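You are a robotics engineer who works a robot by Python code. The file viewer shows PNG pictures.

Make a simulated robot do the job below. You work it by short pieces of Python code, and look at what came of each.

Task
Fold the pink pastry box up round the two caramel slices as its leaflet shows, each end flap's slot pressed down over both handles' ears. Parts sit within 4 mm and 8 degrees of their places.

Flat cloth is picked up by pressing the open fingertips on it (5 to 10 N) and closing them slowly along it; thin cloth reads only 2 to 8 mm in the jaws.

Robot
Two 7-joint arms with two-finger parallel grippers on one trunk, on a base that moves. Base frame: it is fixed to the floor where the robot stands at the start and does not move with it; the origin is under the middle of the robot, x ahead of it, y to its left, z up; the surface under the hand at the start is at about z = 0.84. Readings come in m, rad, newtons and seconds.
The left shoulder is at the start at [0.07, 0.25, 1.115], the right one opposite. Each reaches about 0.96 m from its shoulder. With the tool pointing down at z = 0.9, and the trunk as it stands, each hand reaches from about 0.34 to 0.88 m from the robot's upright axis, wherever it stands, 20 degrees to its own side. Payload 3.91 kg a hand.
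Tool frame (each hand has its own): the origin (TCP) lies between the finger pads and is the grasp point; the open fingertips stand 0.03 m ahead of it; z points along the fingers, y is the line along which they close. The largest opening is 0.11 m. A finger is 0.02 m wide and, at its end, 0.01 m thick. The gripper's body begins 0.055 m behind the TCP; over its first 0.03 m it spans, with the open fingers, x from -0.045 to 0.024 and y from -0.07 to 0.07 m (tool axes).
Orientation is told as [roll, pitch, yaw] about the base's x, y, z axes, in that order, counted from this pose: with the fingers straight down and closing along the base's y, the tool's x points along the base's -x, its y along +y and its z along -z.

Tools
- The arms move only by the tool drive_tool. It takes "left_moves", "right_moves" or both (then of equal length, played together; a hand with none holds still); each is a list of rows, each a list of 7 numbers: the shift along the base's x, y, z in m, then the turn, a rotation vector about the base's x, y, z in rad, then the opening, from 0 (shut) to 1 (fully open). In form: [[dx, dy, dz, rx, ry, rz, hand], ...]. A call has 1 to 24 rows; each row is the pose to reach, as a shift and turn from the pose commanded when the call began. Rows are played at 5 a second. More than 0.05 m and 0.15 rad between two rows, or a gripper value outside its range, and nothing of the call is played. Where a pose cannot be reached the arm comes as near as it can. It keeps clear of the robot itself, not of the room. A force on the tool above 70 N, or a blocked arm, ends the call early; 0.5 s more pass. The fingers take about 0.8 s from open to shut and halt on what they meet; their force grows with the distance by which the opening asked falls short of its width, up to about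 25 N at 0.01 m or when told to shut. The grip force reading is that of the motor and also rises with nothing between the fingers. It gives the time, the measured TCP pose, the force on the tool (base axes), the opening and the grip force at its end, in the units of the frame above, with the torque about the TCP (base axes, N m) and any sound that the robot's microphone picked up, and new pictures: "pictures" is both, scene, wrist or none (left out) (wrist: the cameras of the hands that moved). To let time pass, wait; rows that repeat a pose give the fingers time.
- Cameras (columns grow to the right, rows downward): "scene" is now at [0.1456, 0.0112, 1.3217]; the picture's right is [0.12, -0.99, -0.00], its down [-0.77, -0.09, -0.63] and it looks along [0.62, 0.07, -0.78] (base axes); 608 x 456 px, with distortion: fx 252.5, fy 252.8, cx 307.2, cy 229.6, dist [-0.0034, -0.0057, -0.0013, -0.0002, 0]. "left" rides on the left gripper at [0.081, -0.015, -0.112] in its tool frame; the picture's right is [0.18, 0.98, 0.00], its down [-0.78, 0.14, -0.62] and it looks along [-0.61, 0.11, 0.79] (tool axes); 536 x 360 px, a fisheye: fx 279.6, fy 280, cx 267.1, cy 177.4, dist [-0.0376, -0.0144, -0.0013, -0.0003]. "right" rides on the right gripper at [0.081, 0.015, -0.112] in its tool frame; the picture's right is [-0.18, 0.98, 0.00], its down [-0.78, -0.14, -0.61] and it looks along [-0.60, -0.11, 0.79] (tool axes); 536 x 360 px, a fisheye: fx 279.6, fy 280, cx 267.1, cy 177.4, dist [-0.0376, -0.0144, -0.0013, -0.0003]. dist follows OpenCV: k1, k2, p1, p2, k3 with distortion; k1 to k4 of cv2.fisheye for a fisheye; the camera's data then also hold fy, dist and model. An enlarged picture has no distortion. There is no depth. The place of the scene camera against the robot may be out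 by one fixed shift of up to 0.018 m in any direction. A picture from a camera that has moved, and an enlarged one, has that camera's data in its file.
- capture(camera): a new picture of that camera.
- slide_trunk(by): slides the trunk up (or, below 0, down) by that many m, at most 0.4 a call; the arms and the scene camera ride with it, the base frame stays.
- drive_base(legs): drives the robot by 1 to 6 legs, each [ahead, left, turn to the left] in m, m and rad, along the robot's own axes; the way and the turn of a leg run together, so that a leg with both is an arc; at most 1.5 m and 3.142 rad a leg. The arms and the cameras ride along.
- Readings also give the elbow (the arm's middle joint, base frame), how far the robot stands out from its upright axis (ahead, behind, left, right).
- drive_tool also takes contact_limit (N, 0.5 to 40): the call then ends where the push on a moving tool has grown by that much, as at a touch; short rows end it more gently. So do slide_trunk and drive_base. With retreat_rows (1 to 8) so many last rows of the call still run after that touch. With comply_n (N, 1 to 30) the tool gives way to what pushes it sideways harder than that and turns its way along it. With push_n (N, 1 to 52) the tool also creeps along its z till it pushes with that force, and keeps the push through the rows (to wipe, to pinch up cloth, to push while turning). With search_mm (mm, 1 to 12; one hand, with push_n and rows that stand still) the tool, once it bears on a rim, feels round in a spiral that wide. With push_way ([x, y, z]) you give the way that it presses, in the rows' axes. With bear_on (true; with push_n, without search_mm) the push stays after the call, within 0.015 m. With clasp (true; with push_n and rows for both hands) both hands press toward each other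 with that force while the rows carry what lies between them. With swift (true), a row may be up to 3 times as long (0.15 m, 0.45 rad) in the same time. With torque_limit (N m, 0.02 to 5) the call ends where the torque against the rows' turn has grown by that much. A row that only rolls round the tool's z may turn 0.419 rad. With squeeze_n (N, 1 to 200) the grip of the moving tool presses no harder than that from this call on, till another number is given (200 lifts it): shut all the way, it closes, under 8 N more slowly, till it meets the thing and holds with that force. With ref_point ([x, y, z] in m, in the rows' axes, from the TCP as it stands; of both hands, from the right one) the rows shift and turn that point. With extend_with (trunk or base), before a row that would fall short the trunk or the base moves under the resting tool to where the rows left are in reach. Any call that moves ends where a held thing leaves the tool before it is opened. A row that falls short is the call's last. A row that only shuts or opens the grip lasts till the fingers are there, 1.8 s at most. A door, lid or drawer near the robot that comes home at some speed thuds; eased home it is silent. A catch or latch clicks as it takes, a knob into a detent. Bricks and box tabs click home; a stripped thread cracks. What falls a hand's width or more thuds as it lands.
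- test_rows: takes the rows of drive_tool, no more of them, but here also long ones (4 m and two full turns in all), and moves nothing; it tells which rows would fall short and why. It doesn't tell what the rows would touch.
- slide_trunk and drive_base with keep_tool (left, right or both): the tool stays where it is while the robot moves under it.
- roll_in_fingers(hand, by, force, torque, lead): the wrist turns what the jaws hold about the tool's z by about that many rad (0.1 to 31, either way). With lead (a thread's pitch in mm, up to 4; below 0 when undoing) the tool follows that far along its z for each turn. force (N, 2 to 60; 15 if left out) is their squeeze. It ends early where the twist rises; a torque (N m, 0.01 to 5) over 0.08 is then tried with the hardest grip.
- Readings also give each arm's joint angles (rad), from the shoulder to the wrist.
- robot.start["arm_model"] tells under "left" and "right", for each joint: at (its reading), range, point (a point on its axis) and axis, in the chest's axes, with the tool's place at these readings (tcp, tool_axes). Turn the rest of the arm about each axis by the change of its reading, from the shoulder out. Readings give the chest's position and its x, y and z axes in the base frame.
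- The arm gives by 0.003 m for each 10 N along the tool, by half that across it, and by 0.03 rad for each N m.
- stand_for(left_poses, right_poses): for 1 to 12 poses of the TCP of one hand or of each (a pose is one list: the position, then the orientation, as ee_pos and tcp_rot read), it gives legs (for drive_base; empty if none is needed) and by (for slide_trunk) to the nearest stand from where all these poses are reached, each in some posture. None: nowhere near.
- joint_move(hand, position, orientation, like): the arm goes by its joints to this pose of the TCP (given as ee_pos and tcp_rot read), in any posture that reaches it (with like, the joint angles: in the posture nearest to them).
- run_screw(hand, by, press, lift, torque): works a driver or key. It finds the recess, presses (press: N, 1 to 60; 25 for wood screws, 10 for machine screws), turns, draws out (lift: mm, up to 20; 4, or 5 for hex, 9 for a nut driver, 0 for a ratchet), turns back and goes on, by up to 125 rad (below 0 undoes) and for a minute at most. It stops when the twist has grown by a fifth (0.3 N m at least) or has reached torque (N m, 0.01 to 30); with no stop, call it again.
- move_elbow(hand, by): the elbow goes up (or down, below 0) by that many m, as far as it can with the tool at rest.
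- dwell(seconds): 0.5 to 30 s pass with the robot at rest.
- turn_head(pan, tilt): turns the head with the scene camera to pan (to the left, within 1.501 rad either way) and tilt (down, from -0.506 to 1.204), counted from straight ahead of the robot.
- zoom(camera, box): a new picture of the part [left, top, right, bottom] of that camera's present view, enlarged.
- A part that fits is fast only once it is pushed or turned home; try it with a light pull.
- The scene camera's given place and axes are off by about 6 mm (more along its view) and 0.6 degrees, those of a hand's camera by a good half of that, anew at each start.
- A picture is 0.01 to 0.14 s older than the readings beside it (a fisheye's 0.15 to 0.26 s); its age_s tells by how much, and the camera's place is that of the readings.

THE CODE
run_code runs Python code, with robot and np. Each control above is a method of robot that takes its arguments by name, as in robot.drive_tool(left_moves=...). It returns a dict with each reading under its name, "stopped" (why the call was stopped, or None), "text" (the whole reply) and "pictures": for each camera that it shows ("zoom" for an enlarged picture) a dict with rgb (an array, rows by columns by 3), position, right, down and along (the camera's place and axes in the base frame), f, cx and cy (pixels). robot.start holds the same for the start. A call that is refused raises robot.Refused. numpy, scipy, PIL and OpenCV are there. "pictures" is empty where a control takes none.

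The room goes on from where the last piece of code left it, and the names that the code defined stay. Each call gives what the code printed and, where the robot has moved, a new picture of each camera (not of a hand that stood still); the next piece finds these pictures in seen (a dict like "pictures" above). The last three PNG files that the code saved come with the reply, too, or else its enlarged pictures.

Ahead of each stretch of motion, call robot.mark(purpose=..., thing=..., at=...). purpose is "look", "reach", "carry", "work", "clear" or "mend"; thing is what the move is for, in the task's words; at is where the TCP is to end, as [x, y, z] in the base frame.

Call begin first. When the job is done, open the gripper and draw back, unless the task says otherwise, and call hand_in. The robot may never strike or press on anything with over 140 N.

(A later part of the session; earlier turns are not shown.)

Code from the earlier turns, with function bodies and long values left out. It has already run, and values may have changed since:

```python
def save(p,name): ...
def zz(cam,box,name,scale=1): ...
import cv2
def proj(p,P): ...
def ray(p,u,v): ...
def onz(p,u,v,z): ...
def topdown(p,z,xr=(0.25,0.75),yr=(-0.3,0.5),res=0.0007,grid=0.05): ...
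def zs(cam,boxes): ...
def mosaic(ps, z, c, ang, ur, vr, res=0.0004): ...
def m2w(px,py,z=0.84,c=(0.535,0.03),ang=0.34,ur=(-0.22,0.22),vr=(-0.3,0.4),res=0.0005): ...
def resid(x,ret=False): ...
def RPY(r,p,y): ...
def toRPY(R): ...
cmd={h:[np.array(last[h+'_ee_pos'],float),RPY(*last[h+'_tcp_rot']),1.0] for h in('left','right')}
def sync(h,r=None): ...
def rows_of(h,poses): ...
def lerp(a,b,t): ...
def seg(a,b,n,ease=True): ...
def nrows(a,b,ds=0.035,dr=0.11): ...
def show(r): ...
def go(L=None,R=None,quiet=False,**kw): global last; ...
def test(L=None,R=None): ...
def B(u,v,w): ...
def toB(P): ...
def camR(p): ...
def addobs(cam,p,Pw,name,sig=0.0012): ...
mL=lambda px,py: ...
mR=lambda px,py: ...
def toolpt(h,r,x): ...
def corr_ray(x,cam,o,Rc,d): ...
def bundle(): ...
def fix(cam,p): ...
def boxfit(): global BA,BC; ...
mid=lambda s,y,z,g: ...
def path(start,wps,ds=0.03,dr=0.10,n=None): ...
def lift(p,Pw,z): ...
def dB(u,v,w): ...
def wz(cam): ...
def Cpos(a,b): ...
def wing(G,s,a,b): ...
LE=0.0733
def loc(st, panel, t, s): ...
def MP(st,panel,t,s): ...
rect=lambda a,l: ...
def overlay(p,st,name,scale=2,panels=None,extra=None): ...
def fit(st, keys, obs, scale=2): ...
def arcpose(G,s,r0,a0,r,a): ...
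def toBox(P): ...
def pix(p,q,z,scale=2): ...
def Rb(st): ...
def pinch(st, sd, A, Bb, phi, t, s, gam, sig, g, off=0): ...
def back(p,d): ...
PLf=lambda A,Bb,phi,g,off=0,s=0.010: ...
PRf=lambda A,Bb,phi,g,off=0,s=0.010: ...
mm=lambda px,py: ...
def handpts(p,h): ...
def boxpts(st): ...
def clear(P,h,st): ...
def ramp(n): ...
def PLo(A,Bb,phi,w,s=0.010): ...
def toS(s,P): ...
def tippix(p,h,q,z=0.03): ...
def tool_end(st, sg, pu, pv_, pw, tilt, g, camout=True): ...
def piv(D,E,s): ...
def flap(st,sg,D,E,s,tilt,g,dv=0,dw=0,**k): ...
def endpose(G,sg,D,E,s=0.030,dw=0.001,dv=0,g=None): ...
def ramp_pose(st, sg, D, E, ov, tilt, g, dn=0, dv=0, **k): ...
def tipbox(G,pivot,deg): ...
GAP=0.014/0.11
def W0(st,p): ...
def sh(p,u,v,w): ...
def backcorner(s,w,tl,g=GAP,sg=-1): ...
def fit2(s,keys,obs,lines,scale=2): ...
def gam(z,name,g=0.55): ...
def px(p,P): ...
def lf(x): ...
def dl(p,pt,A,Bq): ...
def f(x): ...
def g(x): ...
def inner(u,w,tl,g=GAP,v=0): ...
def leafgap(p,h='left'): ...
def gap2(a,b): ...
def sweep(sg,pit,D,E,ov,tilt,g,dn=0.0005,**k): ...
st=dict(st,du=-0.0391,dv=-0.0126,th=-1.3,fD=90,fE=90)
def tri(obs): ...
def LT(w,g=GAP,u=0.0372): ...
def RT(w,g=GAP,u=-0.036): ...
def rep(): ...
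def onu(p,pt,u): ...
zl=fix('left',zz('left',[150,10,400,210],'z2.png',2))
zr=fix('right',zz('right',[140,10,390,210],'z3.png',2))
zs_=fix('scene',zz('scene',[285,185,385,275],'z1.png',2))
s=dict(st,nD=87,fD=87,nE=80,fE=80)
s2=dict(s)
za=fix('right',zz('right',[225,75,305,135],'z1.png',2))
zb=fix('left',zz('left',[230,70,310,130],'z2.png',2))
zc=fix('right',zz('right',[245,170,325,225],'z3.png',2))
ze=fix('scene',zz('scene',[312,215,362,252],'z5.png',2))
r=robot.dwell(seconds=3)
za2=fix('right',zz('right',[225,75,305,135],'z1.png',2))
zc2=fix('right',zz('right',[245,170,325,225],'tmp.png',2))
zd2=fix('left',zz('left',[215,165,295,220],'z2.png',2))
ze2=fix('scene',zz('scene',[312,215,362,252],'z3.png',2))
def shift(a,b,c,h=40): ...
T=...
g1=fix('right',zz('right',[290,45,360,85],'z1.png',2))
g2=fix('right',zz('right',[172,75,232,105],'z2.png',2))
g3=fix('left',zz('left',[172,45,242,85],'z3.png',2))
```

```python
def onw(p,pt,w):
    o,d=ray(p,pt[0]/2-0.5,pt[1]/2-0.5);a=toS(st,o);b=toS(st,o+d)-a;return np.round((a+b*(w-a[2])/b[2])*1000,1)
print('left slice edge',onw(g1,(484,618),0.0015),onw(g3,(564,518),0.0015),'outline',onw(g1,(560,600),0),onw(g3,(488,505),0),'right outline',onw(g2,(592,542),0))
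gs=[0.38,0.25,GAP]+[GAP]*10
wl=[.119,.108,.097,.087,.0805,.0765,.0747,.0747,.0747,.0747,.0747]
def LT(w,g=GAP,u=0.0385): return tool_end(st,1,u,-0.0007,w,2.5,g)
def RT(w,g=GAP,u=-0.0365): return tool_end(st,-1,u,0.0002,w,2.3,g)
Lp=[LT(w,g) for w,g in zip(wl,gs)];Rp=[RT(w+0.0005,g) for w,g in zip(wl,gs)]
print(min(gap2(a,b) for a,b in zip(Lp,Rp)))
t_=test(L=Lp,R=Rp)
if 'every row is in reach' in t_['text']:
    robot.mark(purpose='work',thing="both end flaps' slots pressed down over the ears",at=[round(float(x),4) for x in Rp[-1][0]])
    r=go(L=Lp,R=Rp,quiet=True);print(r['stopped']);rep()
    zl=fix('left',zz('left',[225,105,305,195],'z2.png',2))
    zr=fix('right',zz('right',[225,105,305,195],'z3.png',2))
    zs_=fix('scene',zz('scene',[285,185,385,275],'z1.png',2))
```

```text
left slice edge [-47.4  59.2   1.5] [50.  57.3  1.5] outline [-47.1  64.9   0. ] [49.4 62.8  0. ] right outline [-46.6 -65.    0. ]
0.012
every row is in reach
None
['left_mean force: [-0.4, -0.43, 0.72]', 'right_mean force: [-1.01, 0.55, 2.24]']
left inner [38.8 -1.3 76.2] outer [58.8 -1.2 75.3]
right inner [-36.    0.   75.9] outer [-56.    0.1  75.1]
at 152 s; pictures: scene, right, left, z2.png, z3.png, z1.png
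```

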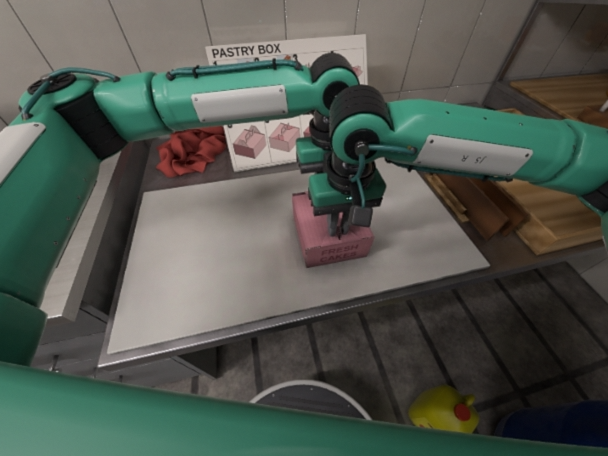

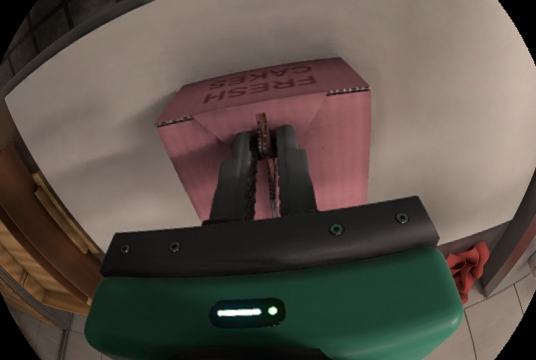

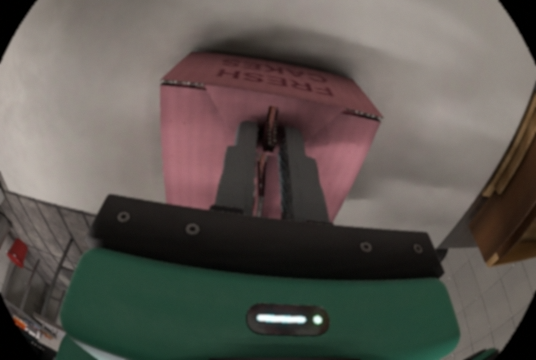

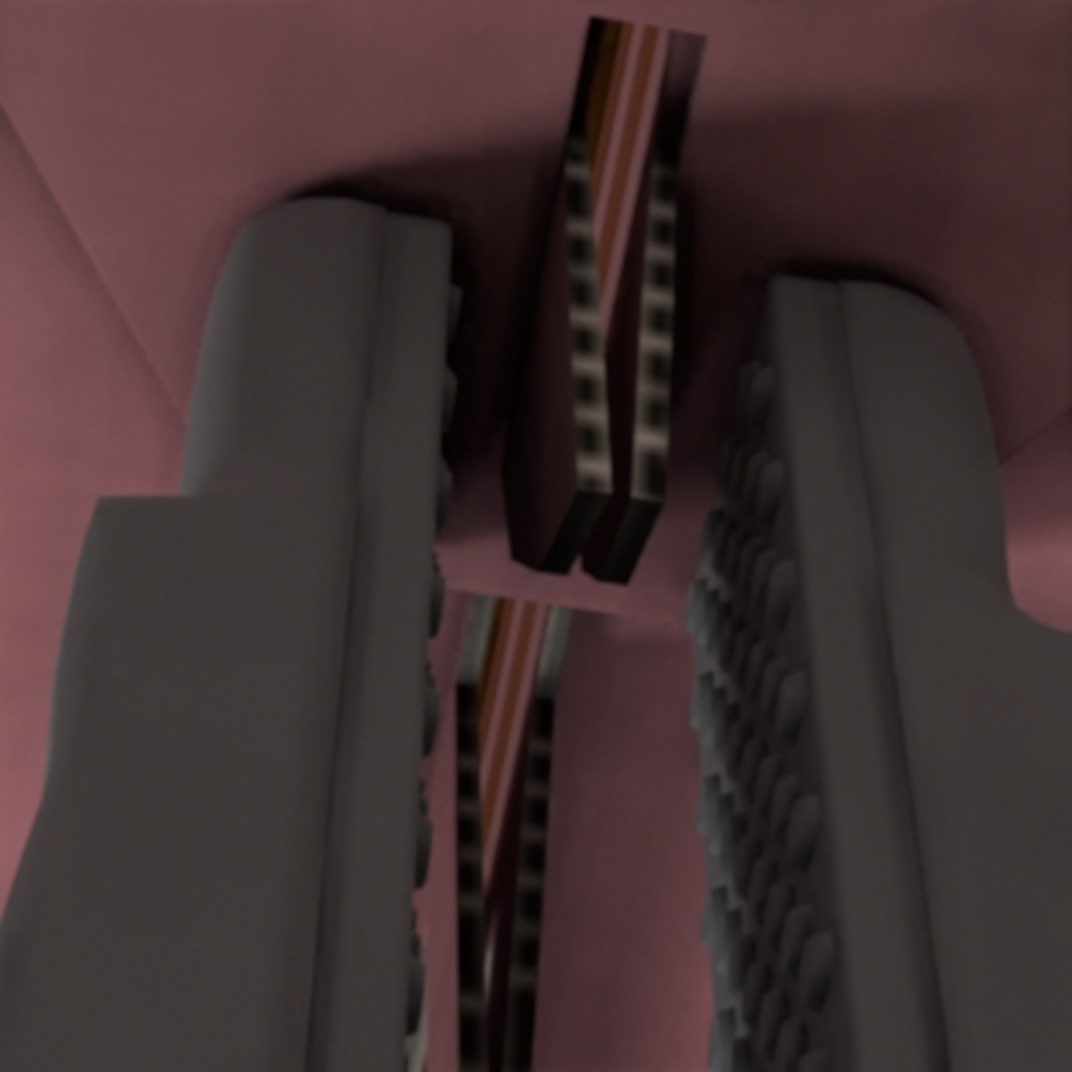

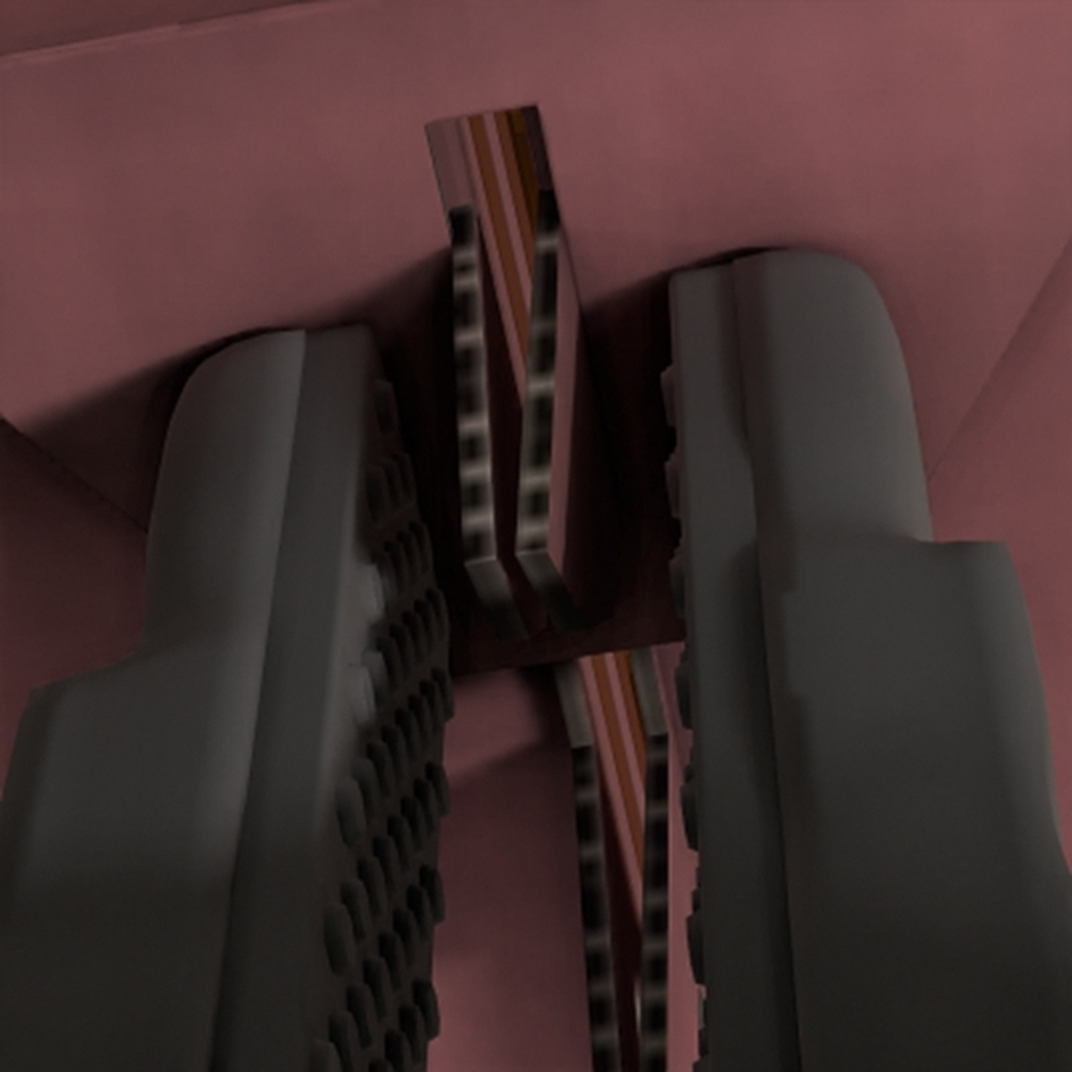

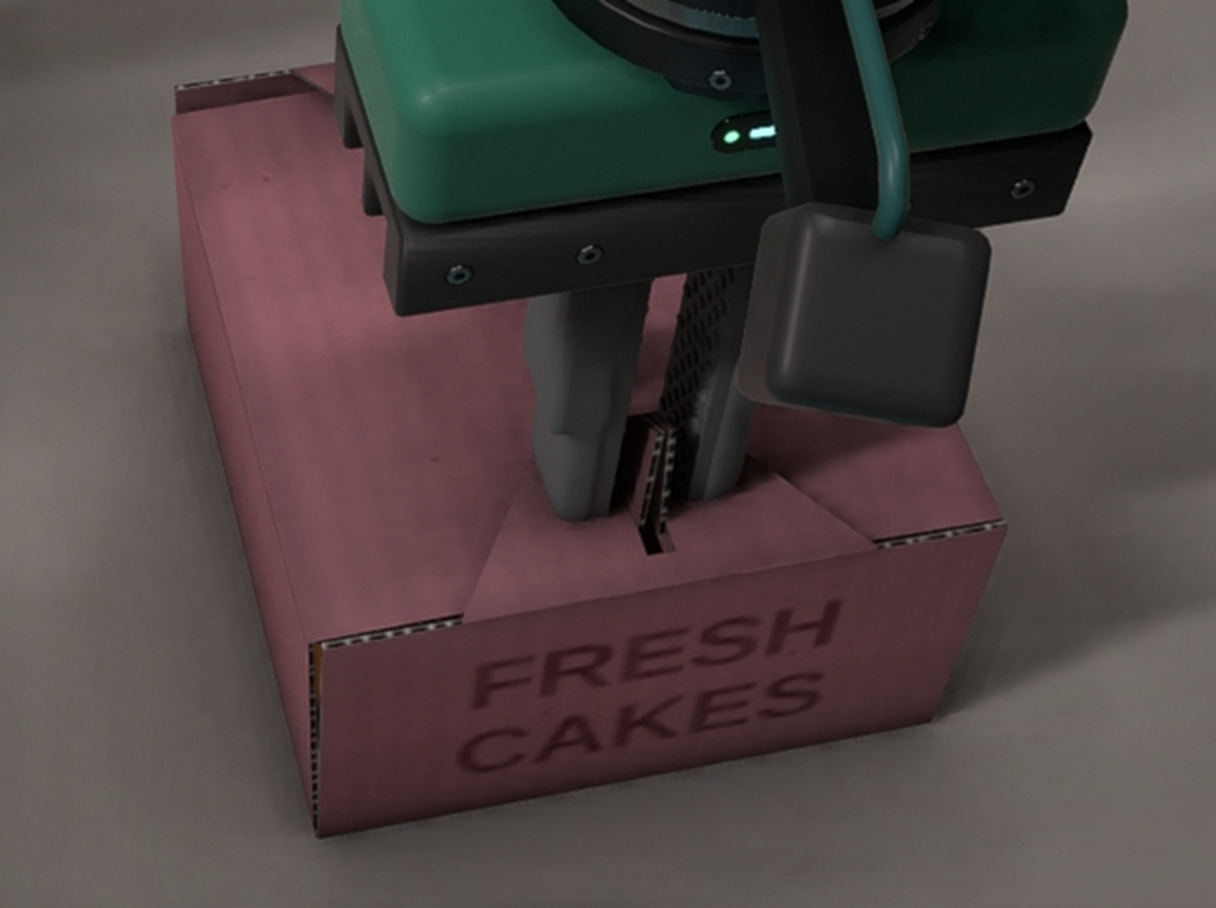

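```python
Lp=[LT(w,0) for w in(.0747,.0764,.0781,.0781,.0781,.0781)];Rp=[RT(w,0) for w in(.0752,.0769,.0786,.0786,.0786,.0786)]
robot.mark(purpose='work',thing="both end flaps' slots seated on the handles' ears",at=[round(float(x),4) for x in Rp[-1][0]])
r=go(L=Lp,R=Rp);rep()
zl=fix('left',zz('left',[190,40,360,205],'z2.png',2))
zr=fix('right',zz('right',[190,70,360,235],'z3.png',2))
zs_=fix('scene',zz('scene',[285,185,385,275],'z1.png',2))
print(onw(g2,(650,512),0.0015),onw(g2,(695,548),0.0015))
```

```text
t 153.7 stopped None
left [0.5398 0.0149 0.9596] [-0.007 -0.047 -2.803] F [1.5, 2.0, -1.1] T [0.1, 0.04, -0.06] w 0.0021 ff 24.5 q [1.595, 0.367, -1.501, 1.731, 1.649, -1.644, -1.433]
right [ 0.4483 -0.0161  0.9592] [ 0.006 -0.034  0.332] F [-2.2, -1.6, -1.8] T [-0.06, -0.06, -0.06] w 0.0018 ff 25.0 q [1.545, 0.398, -1.438, 2.049, -1.574, 1.677, -1.826]
["left joints allow a turn about the tool's z of: [1.571, -2.443]", "right joints allow a turn about the tool's z of: [2.443, -1.047]"]
['left_mean force: [0.96, 1.82, -0.44]', 'right_mean force: [-0.77, -1.73, -1.67]']
left inner [37.9 -1.6 79.3] outer [57.9 -1.5 78.3]
right inner [-36.3  -0.7  78.7] outer [-56.3  -0.6  78. ]
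[-48.4 -60.1   1.5] [-45.5 -57.9   1.5]
at 154 s; pictures: scene, right, left, z2.png, z3.png, z1.png
```

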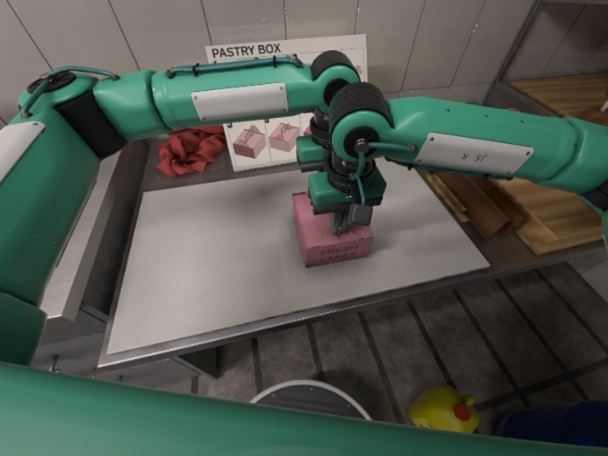

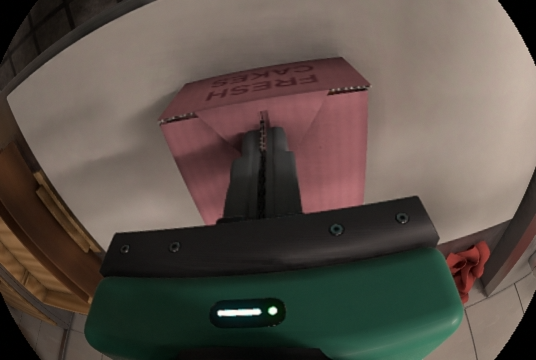

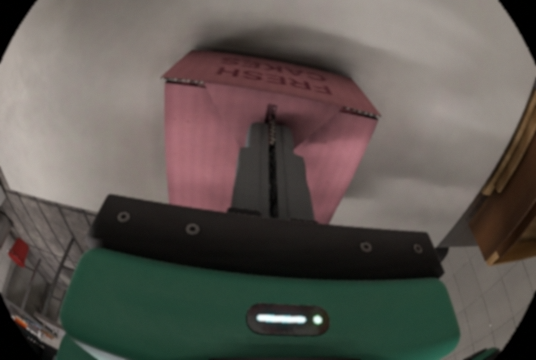

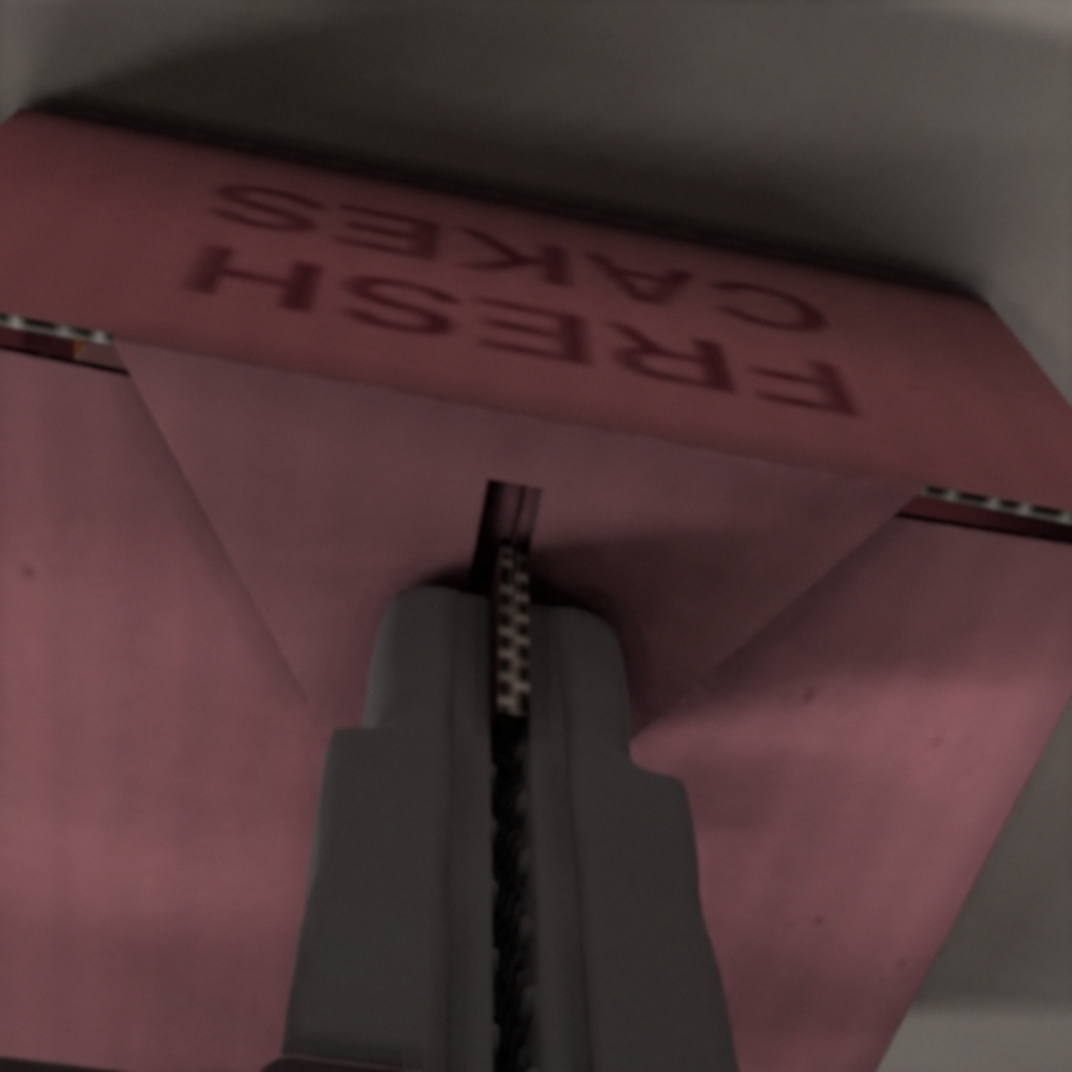

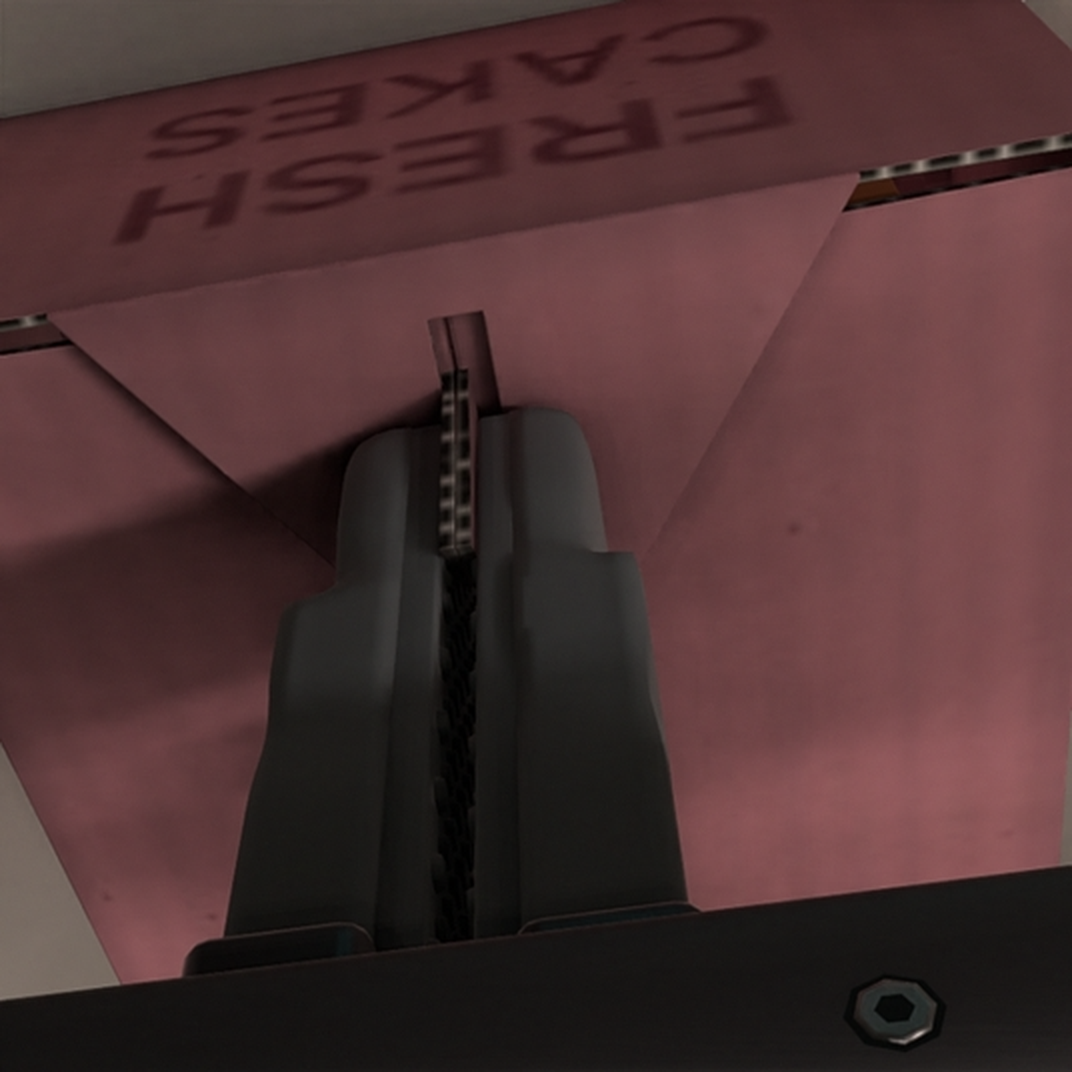

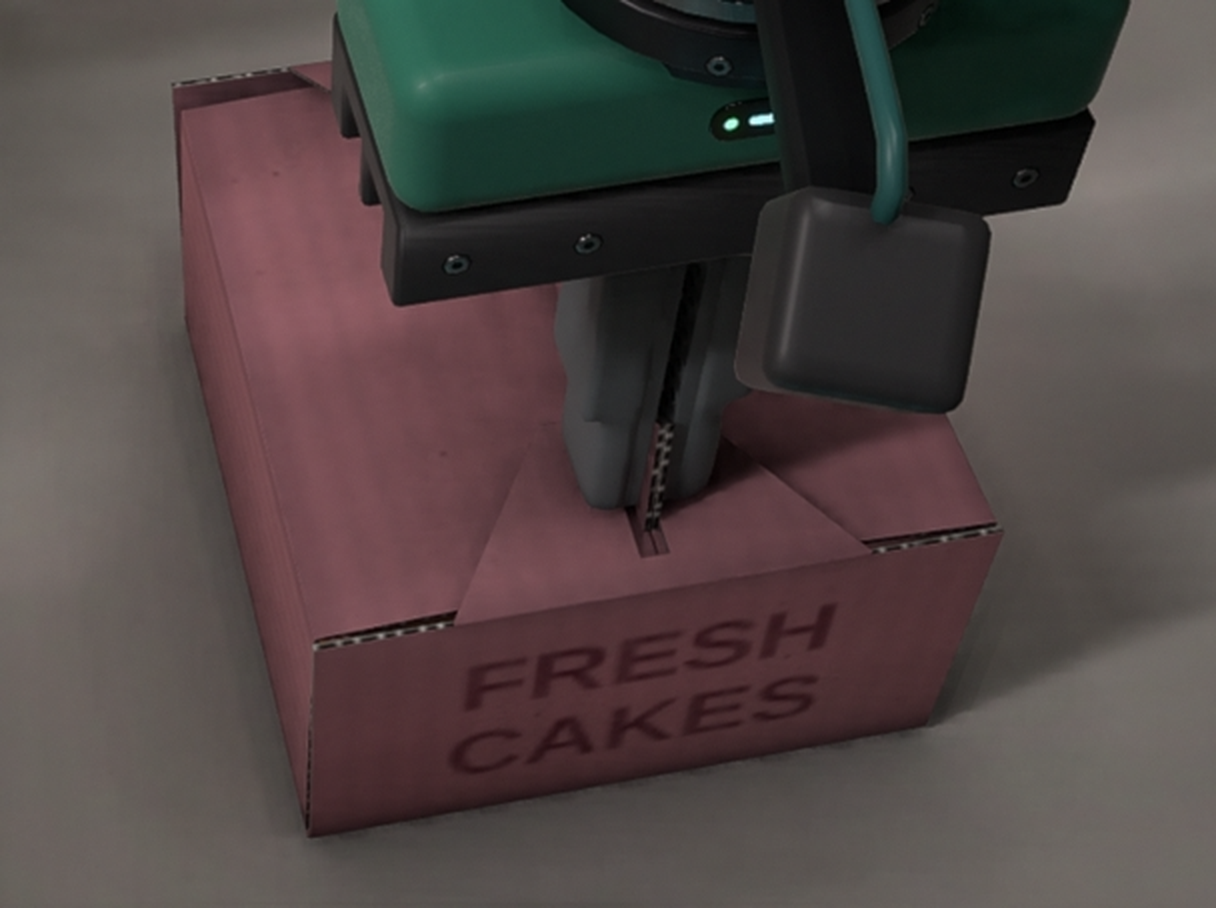

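```python
hs=[0,.001,.003,.006,.011,.018,.027,.037,.045,.049];us=[0,0,0,0,0,0,0.0005,0.001,0.002,0.003];gs=[GAP]*6+[0.22,0.33,0.44,0.5]
La=[cmd['left'][0].copy(),cmd['left'][1].copy(),GAP];Ra=[cmd['right'][0].copy(),cmd['right'][1].copy(),GAP]
Lp=[[sh(La,u,0,h)[0],La[1],g] for h,u,g in zip(hs,us,gs)];Rp=[[sh(Ra,-u,0,h)[0],Ra[1],g] for h,u,g in zip(hs,us,gs)]
robot.mark(purpose='clear',thing='the pastry box',at=[round(float(x),4) for x in Rp[-1][0]])
r=go(L=Lp,R=Rp)
za=fix('right',zz('right',[225,75,305,135],'a1.png',2));zb=fix('left',zz('left',[230,70,310,130],'a2.png',2));zc=fix('right',zz('right',[245,170,325,225],'a3.png',2))
zd=fix('left',zz('left',[215,165,295,220],'a4.png',2));ze=fix('scene',zz('scene',[312,215,362,252],'a5.png',2))
zl=fix('left',zz('left',[150,10,400,210],'z2.png',2))
zr=fix('right',zz('right',[140,10,390,210],'z3.png',2))
zs_=fix('scene',zz('scene',[285,185,385,275],'z1.png',2))
```

```text
t 156.4 stopped None
left [0.543  0.0171 1.0099] [-0.009 -0.049 -2.803] F [-0.3, 0.9, 0.6] T [-0.05, -0.02, 0.01] w 0.0553 ff 0.0 q [1.656, 0.361, -1.456, 1.703, 1.716, -1.705, -1.443]
right [ 0.4446 -0.0177  1.0086] [ 0.005 -0.045  0.333] F [0.8, 0.9, -1.0] T [0.01, -0.04, 0.02] w 0.0555 ff 0.0 q [1.627, 0.396, -1.391, 2.042, -1.477, 1.71, -1.819]
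["left joints allow a turn about the tool's z of: [1.571, -2.443]", "right joints allow a turn about the tool's z of: [2.443, -1.047]"]
at 156 s; pictures: scene, right, left, z2.png, z3.png, z1.png
```

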